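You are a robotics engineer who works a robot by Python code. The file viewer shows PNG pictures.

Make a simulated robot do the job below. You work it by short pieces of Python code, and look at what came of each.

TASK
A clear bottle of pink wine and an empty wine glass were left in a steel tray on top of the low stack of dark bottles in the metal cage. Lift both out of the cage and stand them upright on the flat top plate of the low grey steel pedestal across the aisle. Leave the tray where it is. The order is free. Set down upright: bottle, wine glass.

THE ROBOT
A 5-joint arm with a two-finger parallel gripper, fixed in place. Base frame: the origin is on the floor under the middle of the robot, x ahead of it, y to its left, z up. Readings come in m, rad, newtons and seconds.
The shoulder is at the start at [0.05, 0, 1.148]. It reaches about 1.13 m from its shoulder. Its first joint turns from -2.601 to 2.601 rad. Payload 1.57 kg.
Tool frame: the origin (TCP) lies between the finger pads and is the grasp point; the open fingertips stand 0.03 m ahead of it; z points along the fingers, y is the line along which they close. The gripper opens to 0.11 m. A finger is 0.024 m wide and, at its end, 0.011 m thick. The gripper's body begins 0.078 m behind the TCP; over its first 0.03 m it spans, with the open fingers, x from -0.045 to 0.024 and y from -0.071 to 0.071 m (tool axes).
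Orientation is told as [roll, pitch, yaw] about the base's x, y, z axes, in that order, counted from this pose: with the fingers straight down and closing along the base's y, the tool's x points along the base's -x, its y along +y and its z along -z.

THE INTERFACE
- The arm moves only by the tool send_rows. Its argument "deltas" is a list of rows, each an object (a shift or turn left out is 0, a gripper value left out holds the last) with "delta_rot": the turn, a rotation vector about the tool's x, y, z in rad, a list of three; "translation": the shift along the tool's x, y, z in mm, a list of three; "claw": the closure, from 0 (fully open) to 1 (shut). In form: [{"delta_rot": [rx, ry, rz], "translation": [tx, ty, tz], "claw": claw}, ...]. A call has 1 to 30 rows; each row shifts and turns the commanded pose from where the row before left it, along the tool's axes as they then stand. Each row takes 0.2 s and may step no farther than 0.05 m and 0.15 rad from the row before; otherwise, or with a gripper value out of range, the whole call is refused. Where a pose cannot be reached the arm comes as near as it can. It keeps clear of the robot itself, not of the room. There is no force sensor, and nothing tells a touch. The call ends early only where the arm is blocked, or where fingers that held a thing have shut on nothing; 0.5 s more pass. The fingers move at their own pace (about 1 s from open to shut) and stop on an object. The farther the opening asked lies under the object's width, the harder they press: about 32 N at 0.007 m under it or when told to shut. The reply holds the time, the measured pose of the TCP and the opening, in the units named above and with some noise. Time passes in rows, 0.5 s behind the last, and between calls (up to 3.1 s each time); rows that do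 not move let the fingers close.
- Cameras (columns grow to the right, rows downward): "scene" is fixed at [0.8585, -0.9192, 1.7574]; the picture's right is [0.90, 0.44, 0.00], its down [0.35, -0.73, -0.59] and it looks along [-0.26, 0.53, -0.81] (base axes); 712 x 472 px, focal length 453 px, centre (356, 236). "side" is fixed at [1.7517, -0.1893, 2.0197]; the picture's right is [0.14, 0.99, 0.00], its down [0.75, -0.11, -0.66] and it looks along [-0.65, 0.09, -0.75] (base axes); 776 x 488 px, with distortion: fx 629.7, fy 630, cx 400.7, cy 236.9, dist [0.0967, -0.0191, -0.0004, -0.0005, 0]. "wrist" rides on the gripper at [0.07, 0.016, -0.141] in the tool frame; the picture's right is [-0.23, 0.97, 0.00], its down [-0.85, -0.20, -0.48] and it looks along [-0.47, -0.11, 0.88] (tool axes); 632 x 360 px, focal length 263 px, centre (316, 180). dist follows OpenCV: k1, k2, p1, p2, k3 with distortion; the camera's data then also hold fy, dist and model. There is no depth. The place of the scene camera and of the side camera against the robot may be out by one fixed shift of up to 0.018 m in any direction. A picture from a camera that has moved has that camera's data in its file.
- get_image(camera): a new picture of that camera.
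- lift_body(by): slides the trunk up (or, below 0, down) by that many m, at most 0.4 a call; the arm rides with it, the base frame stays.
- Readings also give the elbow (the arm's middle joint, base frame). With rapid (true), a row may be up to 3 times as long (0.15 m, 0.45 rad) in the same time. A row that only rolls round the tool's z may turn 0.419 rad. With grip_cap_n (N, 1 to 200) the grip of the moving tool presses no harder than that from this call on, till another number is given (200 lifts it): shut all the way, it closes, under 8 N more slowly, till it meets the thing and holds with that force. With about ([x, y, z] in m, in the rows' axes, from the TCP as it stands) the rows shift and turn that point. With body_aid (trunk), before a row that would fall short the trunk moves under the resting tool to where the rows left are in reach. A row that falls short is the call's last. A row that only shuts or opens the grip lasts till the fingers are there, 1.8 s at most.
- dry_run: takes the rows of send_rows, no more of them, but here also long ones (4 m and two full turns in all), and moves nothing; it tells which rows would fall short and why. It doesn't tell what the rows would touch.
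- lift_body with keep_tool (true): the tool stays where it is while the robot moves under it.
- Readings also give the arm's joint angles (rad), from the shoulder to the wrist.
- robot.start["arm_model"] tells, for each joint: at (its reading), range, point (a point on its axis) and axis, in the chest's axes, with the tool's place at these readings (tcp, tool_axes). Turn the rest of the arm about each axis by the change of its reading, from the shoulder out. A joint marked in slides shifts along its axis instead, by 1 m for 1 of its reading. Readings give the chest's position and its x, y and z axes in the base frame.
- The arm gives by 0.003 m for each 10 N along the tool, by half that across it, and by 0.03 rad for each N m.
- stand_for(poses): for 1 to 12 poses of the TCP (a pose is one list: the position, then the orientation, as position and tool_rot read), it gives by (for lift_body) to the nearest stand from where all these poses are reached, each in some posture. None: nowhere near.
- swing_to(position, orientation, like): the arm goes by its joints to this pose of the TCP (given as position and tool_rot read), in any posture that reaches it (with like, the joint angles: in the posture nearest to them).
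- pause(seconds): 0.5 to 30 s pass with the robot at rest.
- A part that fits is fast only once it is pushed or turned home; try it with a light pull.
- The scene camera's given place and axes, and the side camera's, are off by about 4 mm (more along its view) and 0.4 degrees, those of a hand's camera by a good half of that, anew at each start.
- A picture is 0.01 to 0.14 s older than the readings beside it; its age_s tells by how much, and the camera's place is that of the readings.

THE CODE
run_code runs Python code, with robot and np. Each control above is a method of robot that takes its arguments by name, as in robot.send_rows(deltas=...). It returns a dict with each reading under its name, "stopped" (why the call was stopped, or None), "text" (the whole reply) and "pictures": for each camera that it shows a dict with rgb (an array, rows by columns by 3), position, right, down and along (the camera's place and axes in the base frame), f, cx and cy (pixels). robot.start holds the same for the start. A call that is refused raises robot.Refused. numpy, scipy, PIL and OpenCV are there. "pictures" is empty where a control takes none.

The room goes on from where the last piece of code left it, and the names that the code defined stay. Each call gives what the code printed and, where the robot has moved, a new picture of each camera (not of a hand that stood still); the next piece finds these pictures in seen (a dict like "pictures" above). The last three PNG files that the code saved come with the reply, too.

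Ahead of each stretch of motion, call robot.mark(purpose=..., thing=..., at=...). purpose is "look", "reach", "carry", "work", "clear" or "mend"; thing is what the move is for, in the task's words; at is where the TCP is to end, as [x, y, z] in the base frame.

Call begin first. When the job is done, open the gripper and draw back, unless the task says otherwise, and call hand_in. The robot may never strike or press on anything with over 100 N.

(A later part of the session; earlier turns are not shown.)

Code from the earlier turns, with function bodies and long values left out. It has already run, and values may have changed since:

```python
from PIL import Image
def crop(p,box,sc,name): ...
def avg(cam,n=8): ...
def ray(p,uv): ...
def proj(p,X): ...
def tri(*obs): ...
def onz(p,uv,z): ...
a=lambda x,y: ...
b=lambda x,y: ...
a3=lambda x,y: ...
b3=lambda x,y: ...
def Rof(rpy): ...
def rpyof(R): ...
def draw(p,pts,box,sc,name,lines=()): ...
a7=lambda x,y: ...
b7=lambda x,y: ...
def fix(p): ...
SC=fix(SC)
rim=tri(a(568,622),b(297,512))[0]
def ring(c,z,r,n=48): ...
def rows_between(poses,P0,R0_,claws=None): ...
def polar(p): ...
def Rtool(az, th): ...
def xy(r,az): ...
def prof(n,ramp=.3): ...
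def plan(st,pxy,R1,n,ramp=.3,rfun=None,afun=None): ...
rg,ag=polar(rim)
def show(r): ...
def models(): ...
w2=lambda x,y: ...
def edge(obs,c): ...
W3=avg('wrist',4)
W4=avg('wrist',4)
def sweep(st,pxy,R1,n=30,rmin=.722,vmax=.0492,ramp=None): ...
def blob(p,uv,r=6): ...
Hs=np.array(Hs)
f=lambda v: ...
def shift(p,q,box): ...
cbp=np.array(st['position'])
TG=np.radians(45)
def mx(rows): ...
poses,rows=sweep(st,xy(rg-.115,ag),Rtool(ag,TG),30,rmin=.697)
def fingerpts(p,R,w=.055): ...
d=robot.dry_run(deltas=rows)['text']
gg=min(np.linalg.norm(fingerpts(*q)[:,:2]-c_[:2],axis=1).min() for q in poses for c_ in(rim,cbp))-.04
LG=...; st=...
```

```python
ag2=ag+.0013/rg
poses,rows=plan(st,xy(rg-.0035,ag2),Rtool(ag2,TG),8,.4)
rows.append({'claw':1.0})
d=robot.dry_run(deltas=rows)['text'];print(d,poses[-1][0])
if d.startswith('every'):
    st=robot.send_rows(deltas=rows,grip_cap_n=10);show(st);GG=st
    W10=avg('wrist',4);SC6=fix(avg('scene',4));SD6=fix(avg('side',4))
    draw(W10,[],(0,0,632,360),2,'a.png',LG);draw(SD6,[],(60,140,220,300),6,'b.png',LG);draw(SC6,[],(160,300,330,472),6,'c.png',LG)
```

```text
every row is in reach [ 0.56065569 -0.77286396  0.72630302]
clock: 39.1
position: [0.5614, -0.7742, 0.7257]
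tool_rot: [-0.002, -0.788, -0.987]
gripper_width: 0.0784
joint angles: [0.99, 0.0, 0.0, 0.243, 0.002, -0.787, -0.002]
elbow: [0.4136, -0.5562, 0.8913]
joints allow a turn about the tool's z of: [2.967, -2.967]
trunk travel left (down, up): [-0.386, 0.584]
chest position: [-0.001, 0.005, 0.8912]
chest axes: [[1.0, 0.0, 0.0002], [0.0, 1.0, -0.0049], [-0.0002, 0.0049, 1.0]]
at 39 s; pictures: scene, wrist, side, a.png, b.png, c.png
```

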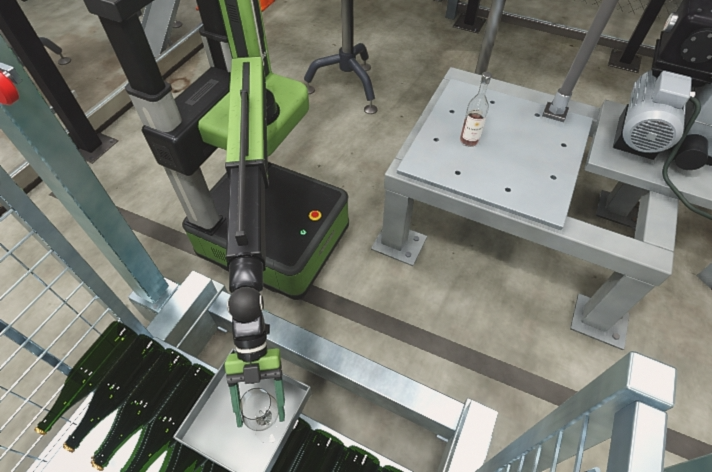

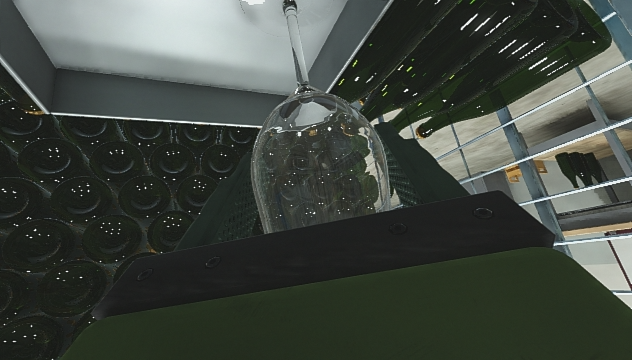

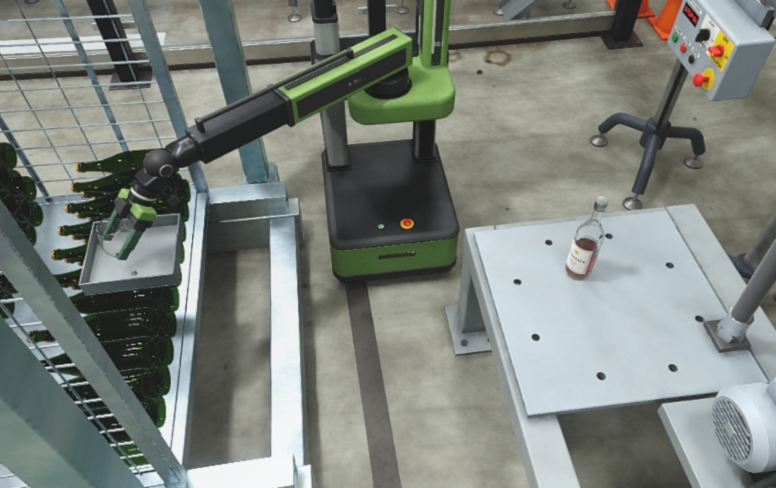

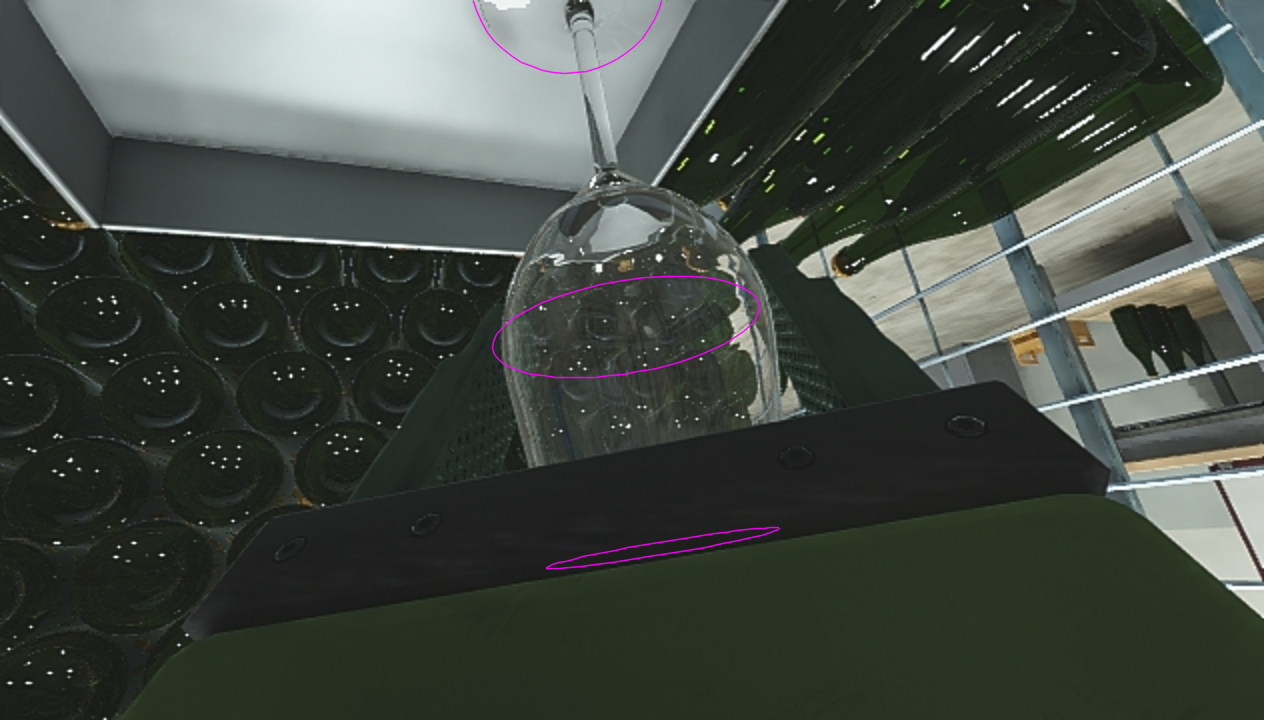

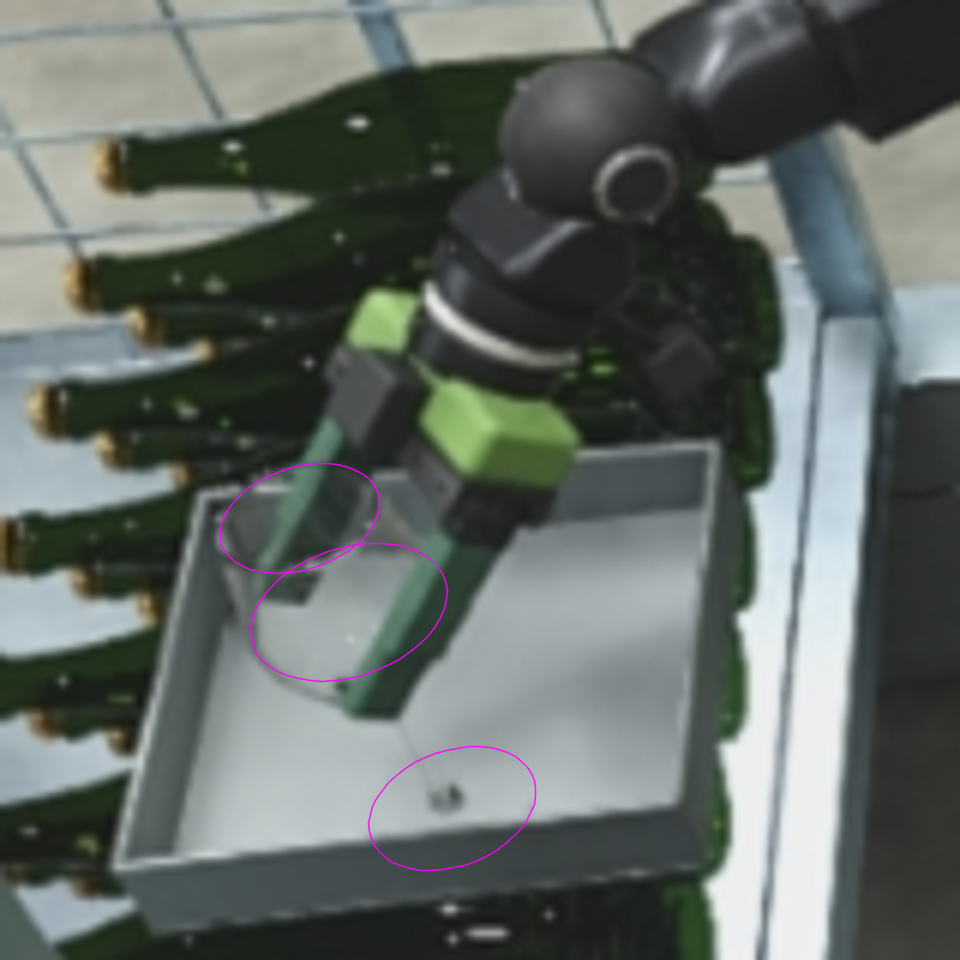

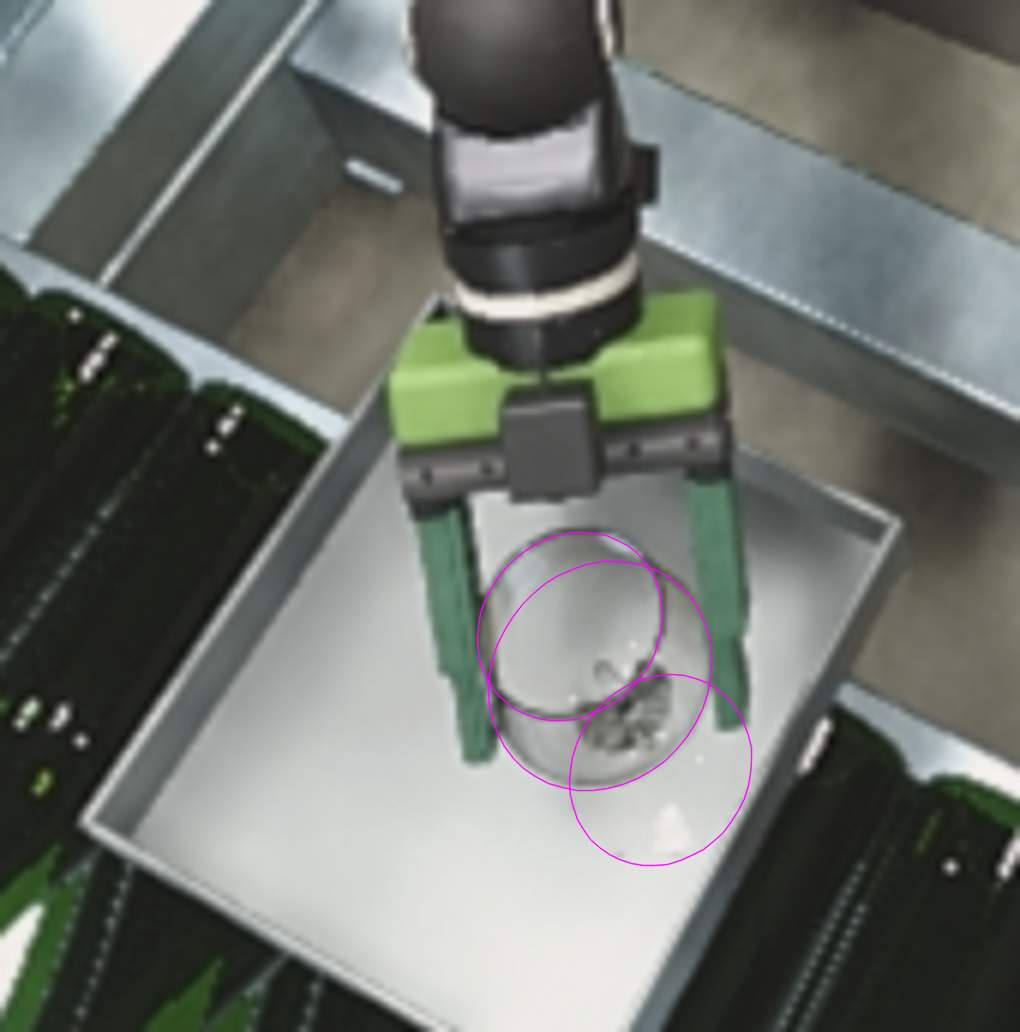

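```python
AZG=np.radians(26);PG=xy(.88,AZG)
print(PG,np.linalg.norm(Hs[:,:2]-PG,axis=1).min())
robot.mark(purpose='carry',thing='wine glass',at=[float(PG[0]),float(PG[1]),.657])
st=robot.lift_body(by=.09);show(st)
W11=avg('wrist',4)
Image.fromarray(np.hstack([W10['rgb'][:240,230:410],W11['rgb'][:240,230:410]])).resize((1440,960),Image.BICUBIC).save('a.png')
poses,rows=sweep(st,PG,Rof([-.001,-.787,AZG]),30,rmin=.70)
d=robot.dry_run(deltas=rows)['text'];print(d,mx(rows))
print('gap bottle',min(np.linalg.norm(fingerpts(*q)[:,:2]-cbp[:2],axis=1).min() for q in poses)-.0375)
```

```text
[0.84093876 0.38576661] 0.09043443705116275
clock: 40.6
position: [0.5618, -0.7732, 0.8172]
tool_rot: [-0.002, -0.788, -0.987]
gripper_width: 0.0784
joint angles: [0.99, 0.0, 0.0, 0.244, 0.002, -0.789, -0.002]
elbow: [0.4146, -0.5505, 0.9789]
trunk travel left (down, up): [-0.476, 0.494]
chest position: [-0.0, 0.0044, 0.9818]
chest axes: [[1.0, 0.0, 0.0001], [0.0, 1.0, -0.0047], [-0.0001, 0.0047, 1.0]]
len 1.1928889629115527 ramp 0.21499999999999986
would fall short: row 25 (row 25: the arm can't take that pose from this posture; short by 0.047 m and 0.052 rad; no clear posture reaches the last pose from here; with body_aid the robot looks for a place from which the rows are in reach) (np.float64(49.12823223390438), np.float64(0.07024858258832152))
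gap bottle 0.06406461382241252
at 41 s; pictures: scene, wrist, side, a.png
```

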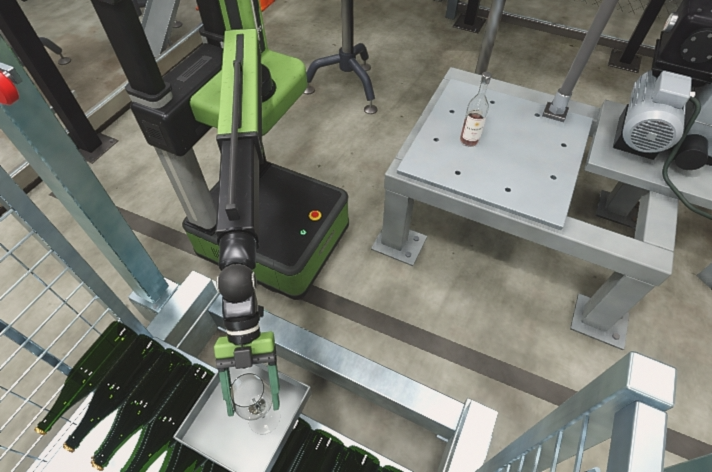

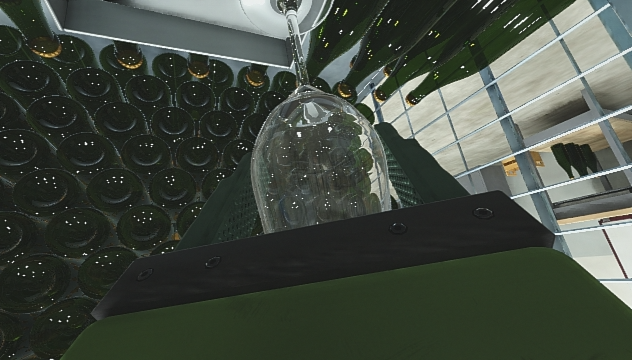

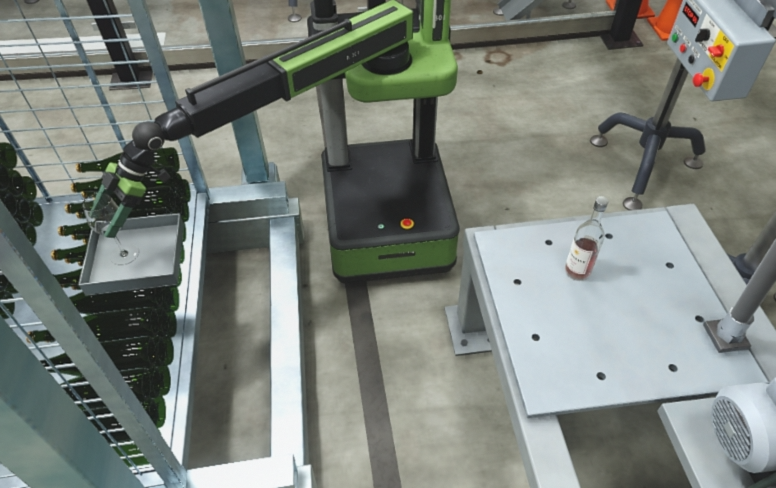

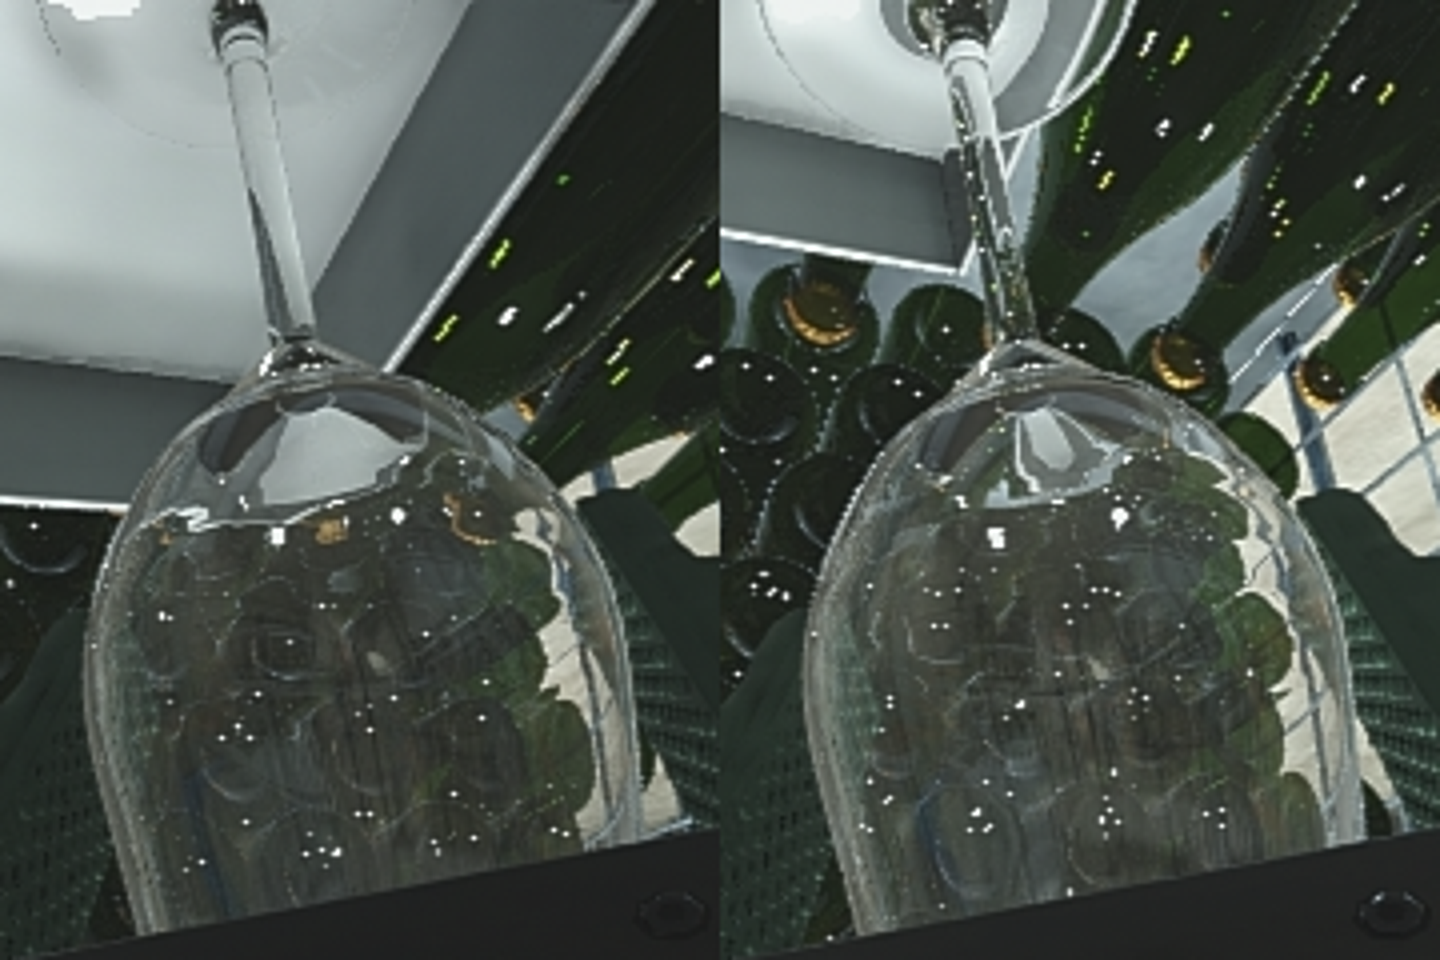

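```python
P_=np.array(st['position']);R_=Rof(st['tool_rot'])
def withdz(poses,dz):
    y0,y1=P_[1],poses[-1][0][1]
    return [(p+[0,0,dz*(p[1]-y0)/(y1-y0)],R) for p,R in poses]
for dz in(-.018,-.015,-.012,-.009,-.006,-.003,0,.003):
    print(dz,robot.dry_run(deltas=rows_between(withdz(poses,dz),P_,R_))['text'][:150])
```

```text
-0.018 would fall short: row 8, 18, 23, 28 (row 8: the arm can't take that pose from this posture; short by 0.013 m and 0.017 rad; no clear posture reaches t
-0.015 would fall short: row 9, 20, 28 (row 9: the arm can't take that pose from this posture; short by 0.025 m and 0.035 rad; no clear posture reaches the l
-0.012 would fall short: row 12, 24 (row 12: the arm can't take that pose from this posture; short by 0.013 m and 0.017 rad; no clear posture reaches the las
-0.009 would fall short: row 20 (row 20: the arm can't take that pose from this posture; short by 0.049 m and 0.07 rad; no clear posture reaches the last pos
-0.006 every row is in reach
-0.003 every row is in reach
0 would fall short: row 25 (row 25: the arm can't take that pose from this posture; short by 0.047 m and 0.052 rad; no clear posture reaches the last po
0.003 would fall short: row 14 (row 14: the arm can't take that pose from this posture; short by 0.025 m and 0.035 rad; no clear posture reaches the last po
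at 41 s; pictures: scene, wrist, side
```

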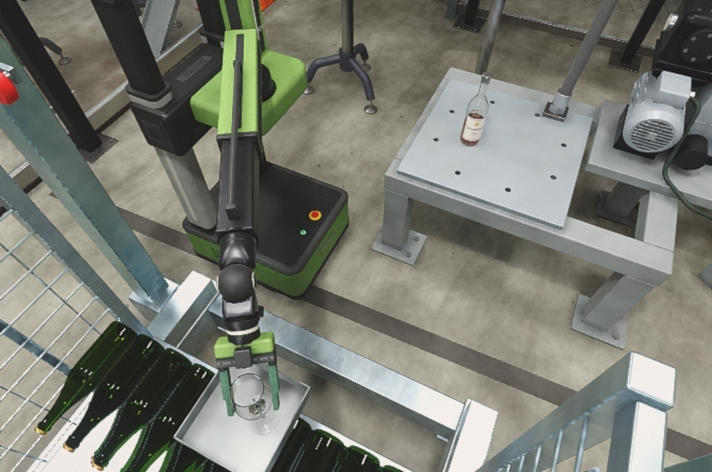

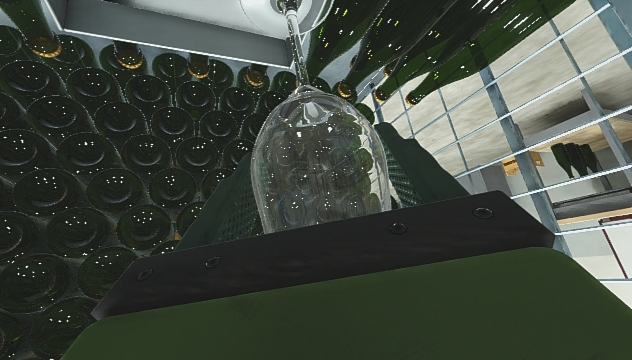

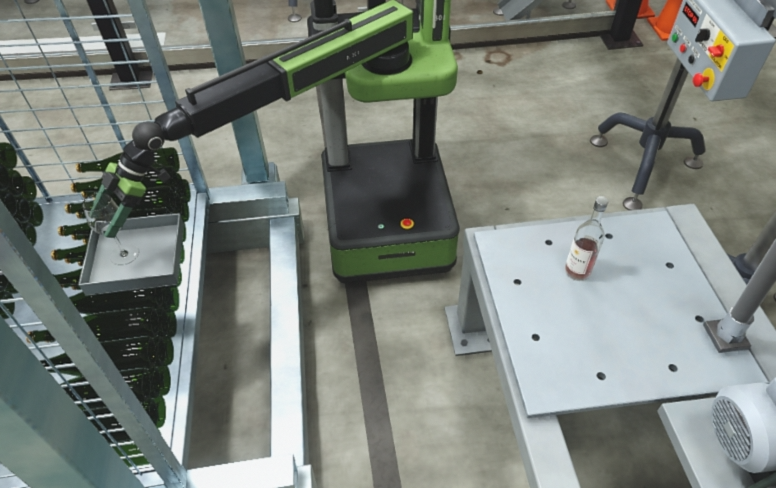

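```python
rows=rows_between(withdz(poses,-.004),P_,R_)
d=robot.dry_run(deltas=rows)['text'];print(d)
if d.startswith('every'):
    st=robot.send_rows(deltas=rows);show(st)
    W12=avg('wrist',4);SC7=fix(avg('scene',6));SD7=fix(avg('side',6))
    Image.fromarray(np.hstack([W11['rgb'][:240,230:410],W12['rgb'][:240,230:410]])).resize((1440,960),Image.BICUBIC).save('a.png')
    def held(st):
        Pg=np.array(GG['position']);Rg=Rof(GG['tool_rot']);P=np.array(st['position']);R=Rof(st['tool_rot'])
        print('glass axis',R@Rg.T@[0,0,1])
        return [(L-Pg)@Rg@R.T+P for L in LG]
    L=held(st)
    draw(SD7,[],(520,180,650,330),7,'b.png',L);draw(SC7,[],(450,50,570,190),7,'c.png',L)
```

```text
every row is in reach
clock: 47.3
position: [0.8393, 0.3848, 0.8115]
tool_rot: [-0.003, -0.789, 0.454]
gripper_width: 0.0784
joint angles: [-0.449, 0.0, 0.0, 0.188, 0.009, -0.78, -0.009]
elbow: [0.5953, 0.2674, 0.9828]
joints allow a turn about the tool's z of: [2.967, -2.967]
trunk travel left (down, up): [-0.476, 0.494]
chest position: [0.0001, 0.0046, 0.9819]
chest axes: [[1.0, 0.0, 0.0], [0.0, 1.0, -0.005], [0.0, 0.005, 1.0]]
glass axis [-1.20777850e-03  1.95367220e-04  9.99999252e-01]
at 47 s; pictures: scene, wrist, side, a.png, b.png, c.png
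```

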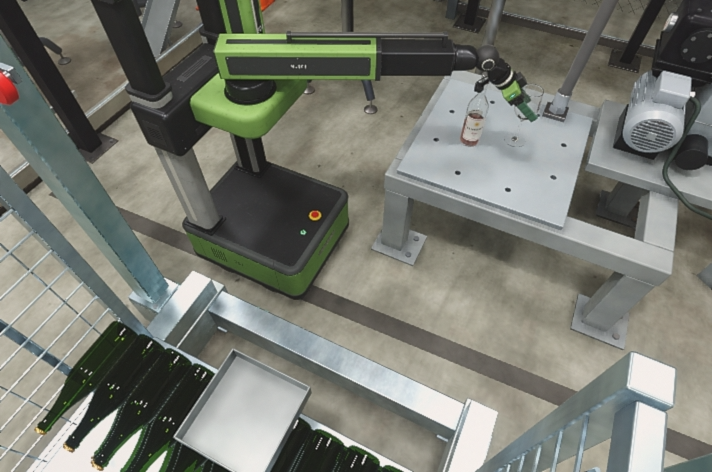

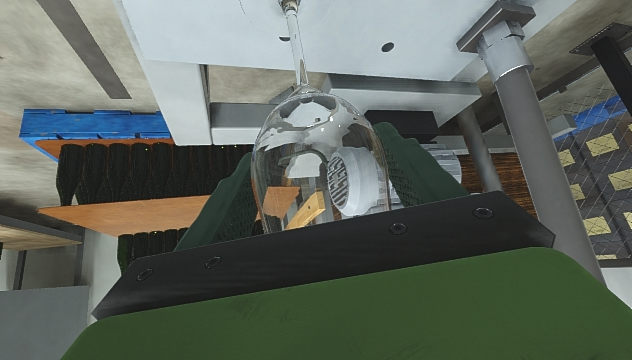

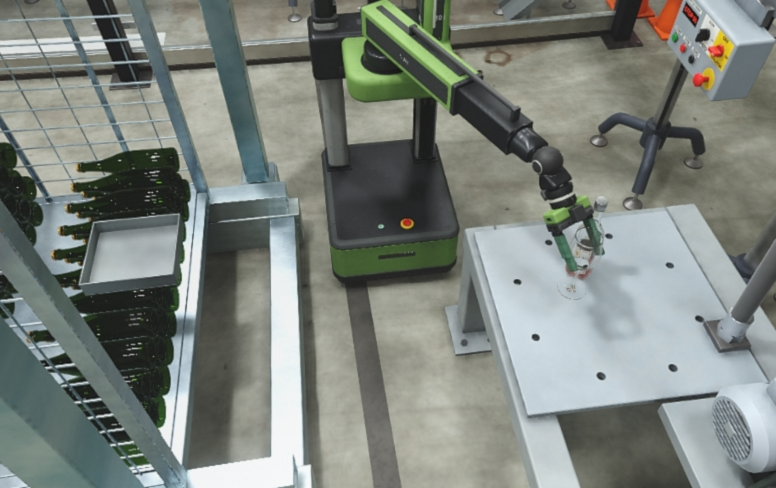

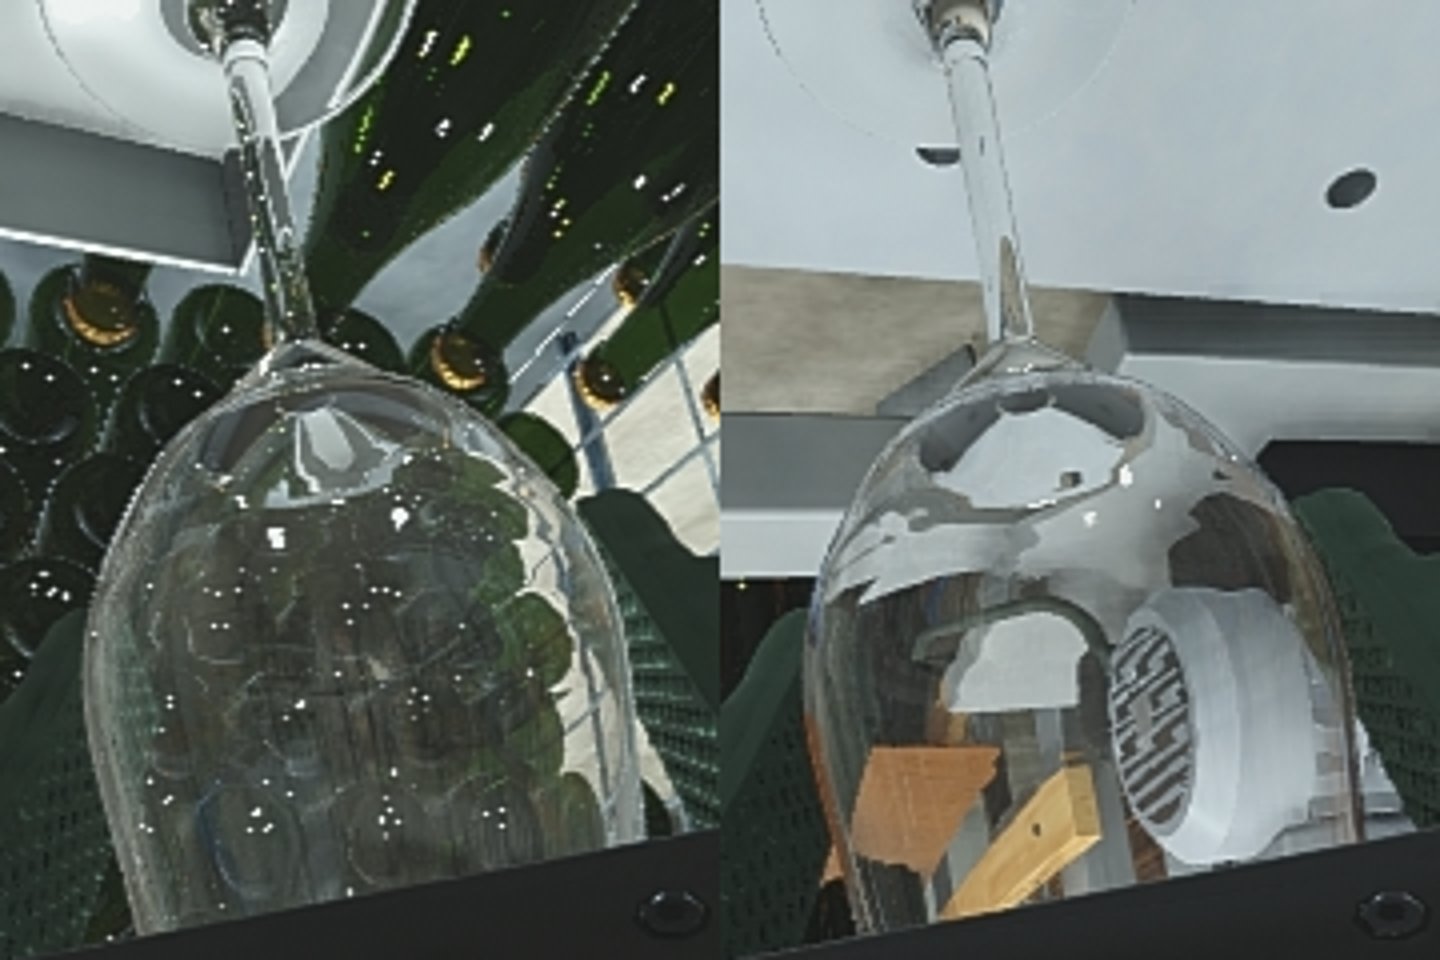

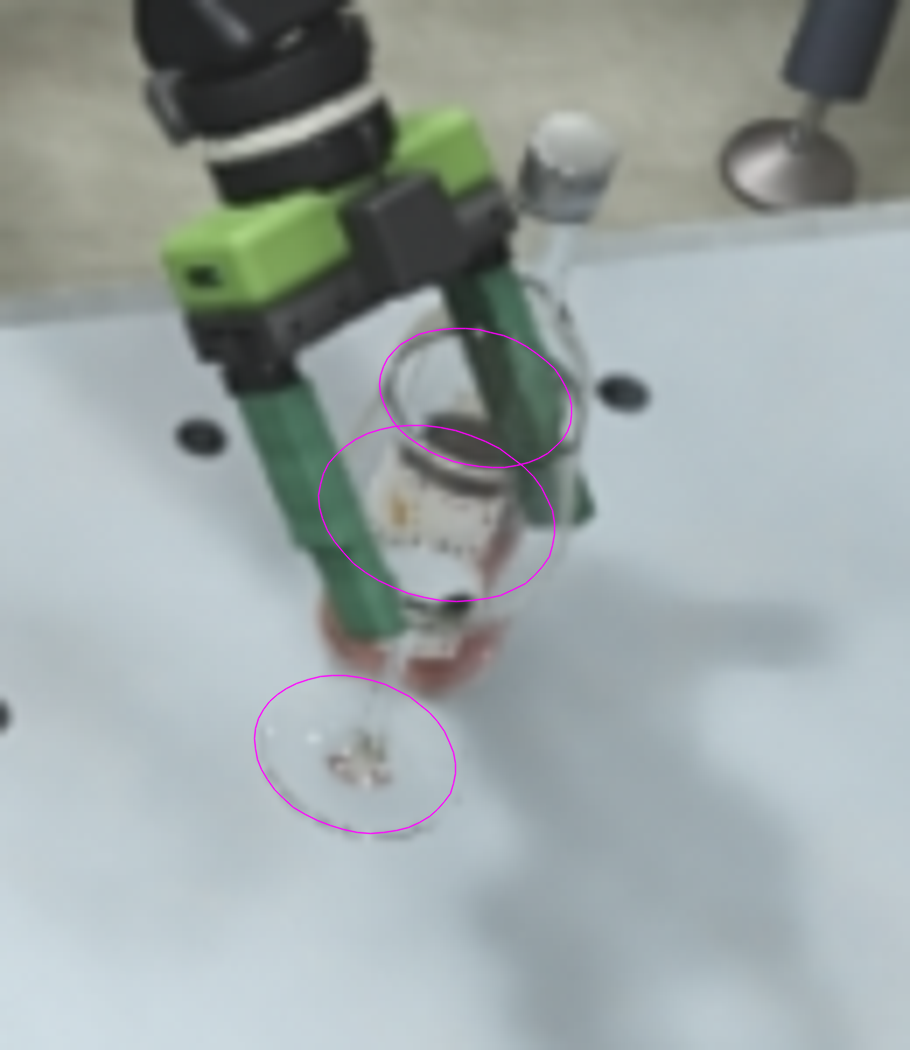

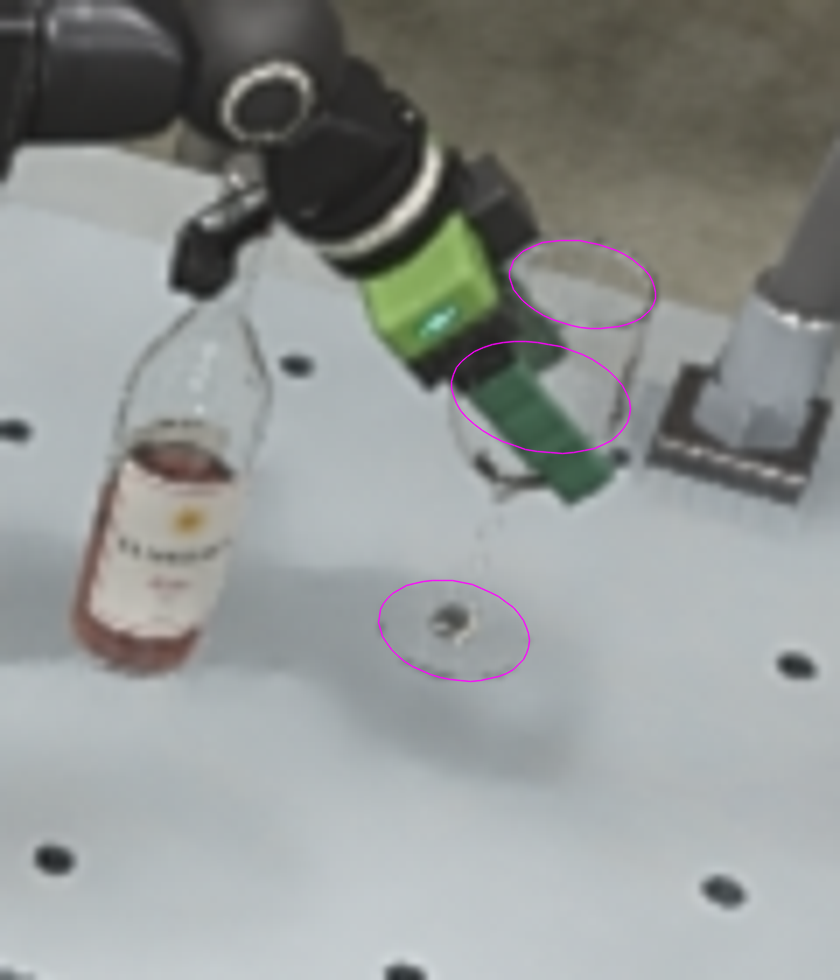

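```python
st=robot.lift_body(by=-.148);show(st)
W13=avg('wrist',2);SC8=fix(avg('scene',2));SD8=fix(avg('side',2));s13=st
st=robot.lift_body(by=-.009);show(st)
W14=avg('wrist',4);SC9=fix(avg('scene',6));SD9=fix(avg('side',6))
c=np.array(s13['position'])
for A_,B_,nm in((SD8,SD9,'side'),(SC8,SC9,'scene')):
    for lab,q,r in(('foot',c-[0,0,.14],6),('hand',c-.1*Rof(st['tool_rot'])[:,2],9),('chest',np.array([.3,.12,s13['chest position'][2]]),10)):
        u=np.round(proj(A_,q)[0]).astype(int)
        try: print(nm,lab,shift(A_,B_,(u[0]-r,u[1]-r,u[0]+r,u[1]+r)),(proj(A_,q-[0,0,.009])-proj(A_,q)).round(2))
        except Exception as e: print(nm,lab,'no fit')
Image.fromarray(np.hstack([W13['rgb'][:240,230:410],W14['rgb'][:240,230:410]])).resize((1440,960),Image.BICUBIC).save('a.png')
draw(SD9,[],(510,210,630,350),7,'b.png');draw(SC9,[],(450,70,570,200),7,'c.png')
```

```text
clock: 49.4
position: [0.8411, 0.3845, 0.6636]
tool_rot: [-0.003, -0.789, 0.454]
gripper_width: 0.0784
joint angles: [-0.449, 0.0, 0.0, 0.188, 0.009, -0.78, -0.009]
elbow: [0.5972, 0.2644, 0.8341]
trunk travel left (down, up): [-0.328, 0.642]
chest position: [-0.0006, 0.0048, 0.8339]
chest axes: [[1.0, 0.0, 0.0], [0.0, 1.0, -0.005], [0.0, 0.005, 1.0]]
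clock: 50.2
position: [0.8397, 0.384, 0.6571]
tool_rot: [-0.002, -0.793, 0.455]
gripper_width: 0.0785
joint angles: [-0.449, 0.0, 0.0, 0.188, 0.009, -0.777, -0.007]
elbow: [0.596, 0.263, 0.8256]
trunk travel left (down, up): [-0.319, 0.651]
chest position: [-0.0003, 0.0039, 0.8251]
chest axes: [[1.0, 0.0, 0.0009], [0.0, 1.0, -0.0045], [-0.0009, 0.0045, 1.0]]
side foot (array([-0.94,  1.19]), 0.945) [[-0.6   1.81]]
side hand (array([-0.6 ,  1.81]), 0.995) [[-0.64  2.2 ]]
side chest (array([-0.38,  2.24]), 0.999) [[-0.13  2.46]]
scene foot (array([0.51, 0.96]), 0.88) [[-0.63  1.7 ]]
scene hand (array([-0.59,  1.89]), 0.978) [[-0.68  2.11]]
scene chest (array([-0.47,  2.18]), 0.998) [[0.09 2.35]]
at 50 s; pictures: scene, wrist, side, a.png, b.png, c.png
```

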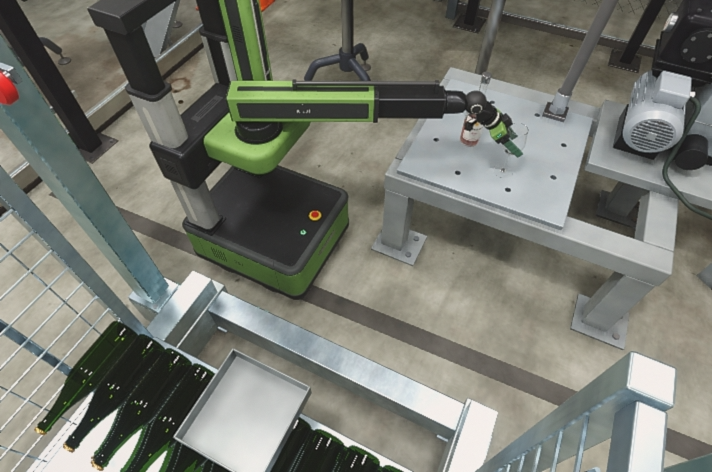

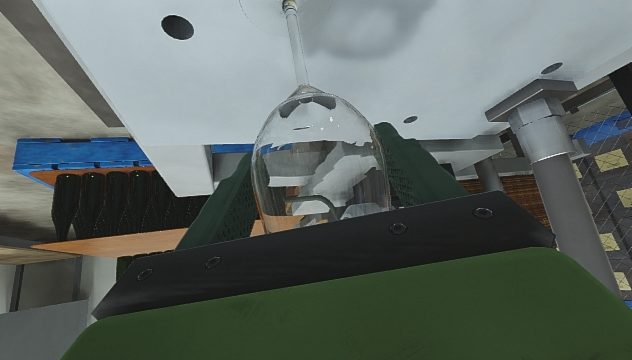

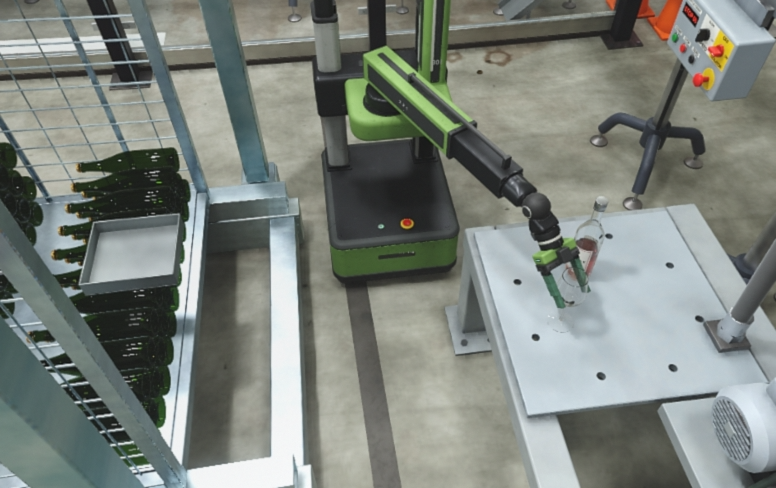

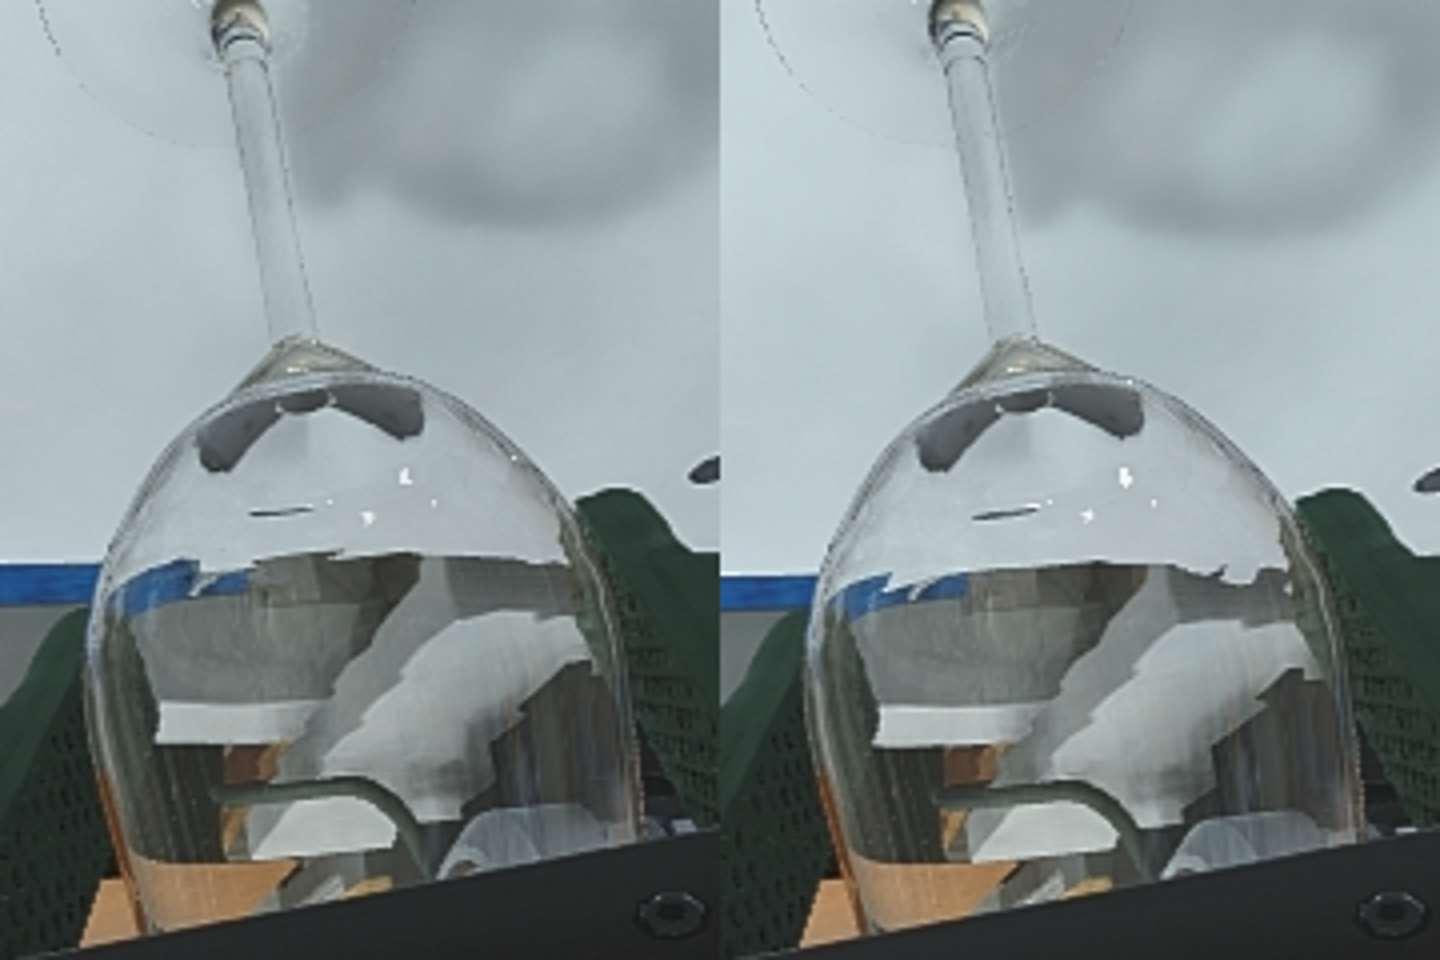

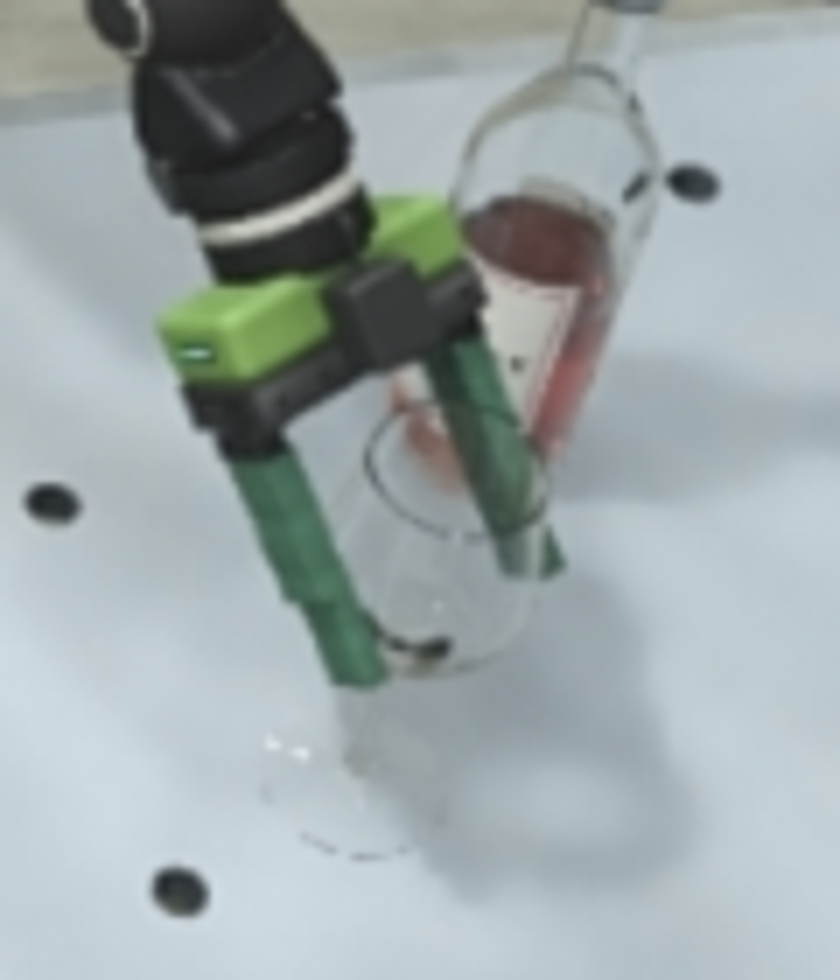

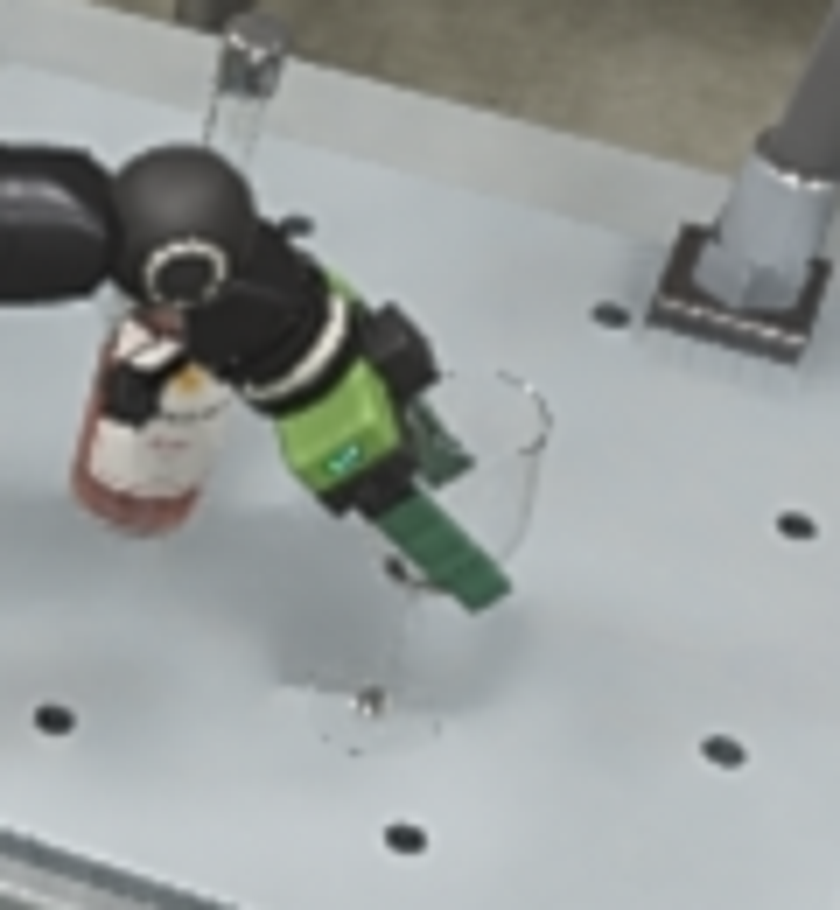

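```python
rgp,agp=polar(st['position']);cgp=xy(rgp+.003,agp)
az1=agp-np.radians(7)
poses,rows=plan(st,xy(.705,az1),Rtool(az1,TG),11,.35,
    rfun=lambda s,r0,r1:r0+(r1-r0)*(1-(1-s)**1.6 if s<1 else 1),afun=lambda s:max(0,(s-.35)/.65)**1.8)
print('gap glass',[round(np.linalg.norm(fingerpts(*q)[:,:2]-cgp,axis=1).min()-.04,3) for q in poses])
print('gap bottle',[round(np.linalg.norm(fingerpts(*q)[:,:2]-cbp[:2],axis=1).min()-.0375,3) for q in poses])
gg=min(np.linalg.norm(fingerpts(*q)[:,:2]-cgp,axis=1).min()-.04 for q in poses)
rows=[{'claw':0.0}]+rows
d=robot.dry_run(deltas=rows)['text'];print(d,mx(rows))
if d.startswith('every') and gg>.012:
    robot.mark(purpose='clear',thing='wine glass',at=poses[-1][0].tolist())
    st=robot.send_rows(deltas=rows);show(st)
    W15=avg('wrist',4);SCa=fix(avg('scene',6));SDa=fix(avg('side',6))
    L=[ring(cgp,z,r) for z,r in[(.713,.0315),(.511,.0365)]]+[ring(cbp,.812,.015),ring(cbp,.511,.0375)]
    draw(W15,[],(0,0,632,360),2,'a.png',L[:2])
    draw(SDa,[],(490,180,650,350),6,'b.png',L)
    Image.fromarray(np.hstack([SC['rgb'][300:472,20:400],SCa['rgb'][300:472,20:400]])).resize((1520,344),Image.BICUBIC).save('c.png')
    print('tray shift px',shift(SC,SCa,(168,425,192,452)),shift(SC,SCa,(295,378,318,402)))
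```

```text
gap glass [np.float64(0.015), np.float64(0.016), np.float64(0.018), np.float64(0.034), np.float64(0.053), np.float64(0.068), np.float64(0.082), np.float64(0.094), np.float64(0.101), np.float64(0.104), np.float64(0.105)]
gap bottle [np.float64(0.063), np.float64(0.059), np.float64(0.058), np.float64(0.058), np.float64(0.061), np.float64(0.071), np.float64(0.089), np.float64(0.114), np.float64(0.136), np.float64(0.15), np.float64(0.153)]
every row is in reach (np.float64(30.444260998066348), np.float64(0.030608968512101827))
clock: 53.3
position: [0.717, 0.2296, 0.6538]
tool_rot: [0.007, -0.781, 0.328]
gripper_width: 0.1092
joint angles: [-0.323, 0.0, 0.0, 0.017, 0.019, -0.789, -0.012]
elbow: [0.4644, 0.1374, 0.8229]
joints allow a turn about the tool's z of: [2.967, -2.967]
trunk travel left (down, up): [-0.319, 0.651]
chest position: [0.0004, 0.0036, 0.8237]
chest axes: [[1.0, 0.0, 0.0001], [0.0, 1.0, -0.0049], [-0.0001, 0.0049, 1.0]]
tray shift px (array([0.05, 0.01]), 0.999) (array([0.03, 0.01]), 0.998)
at 53 s; pictures: scene, wrist, side, a.png, b.png, c.png
```

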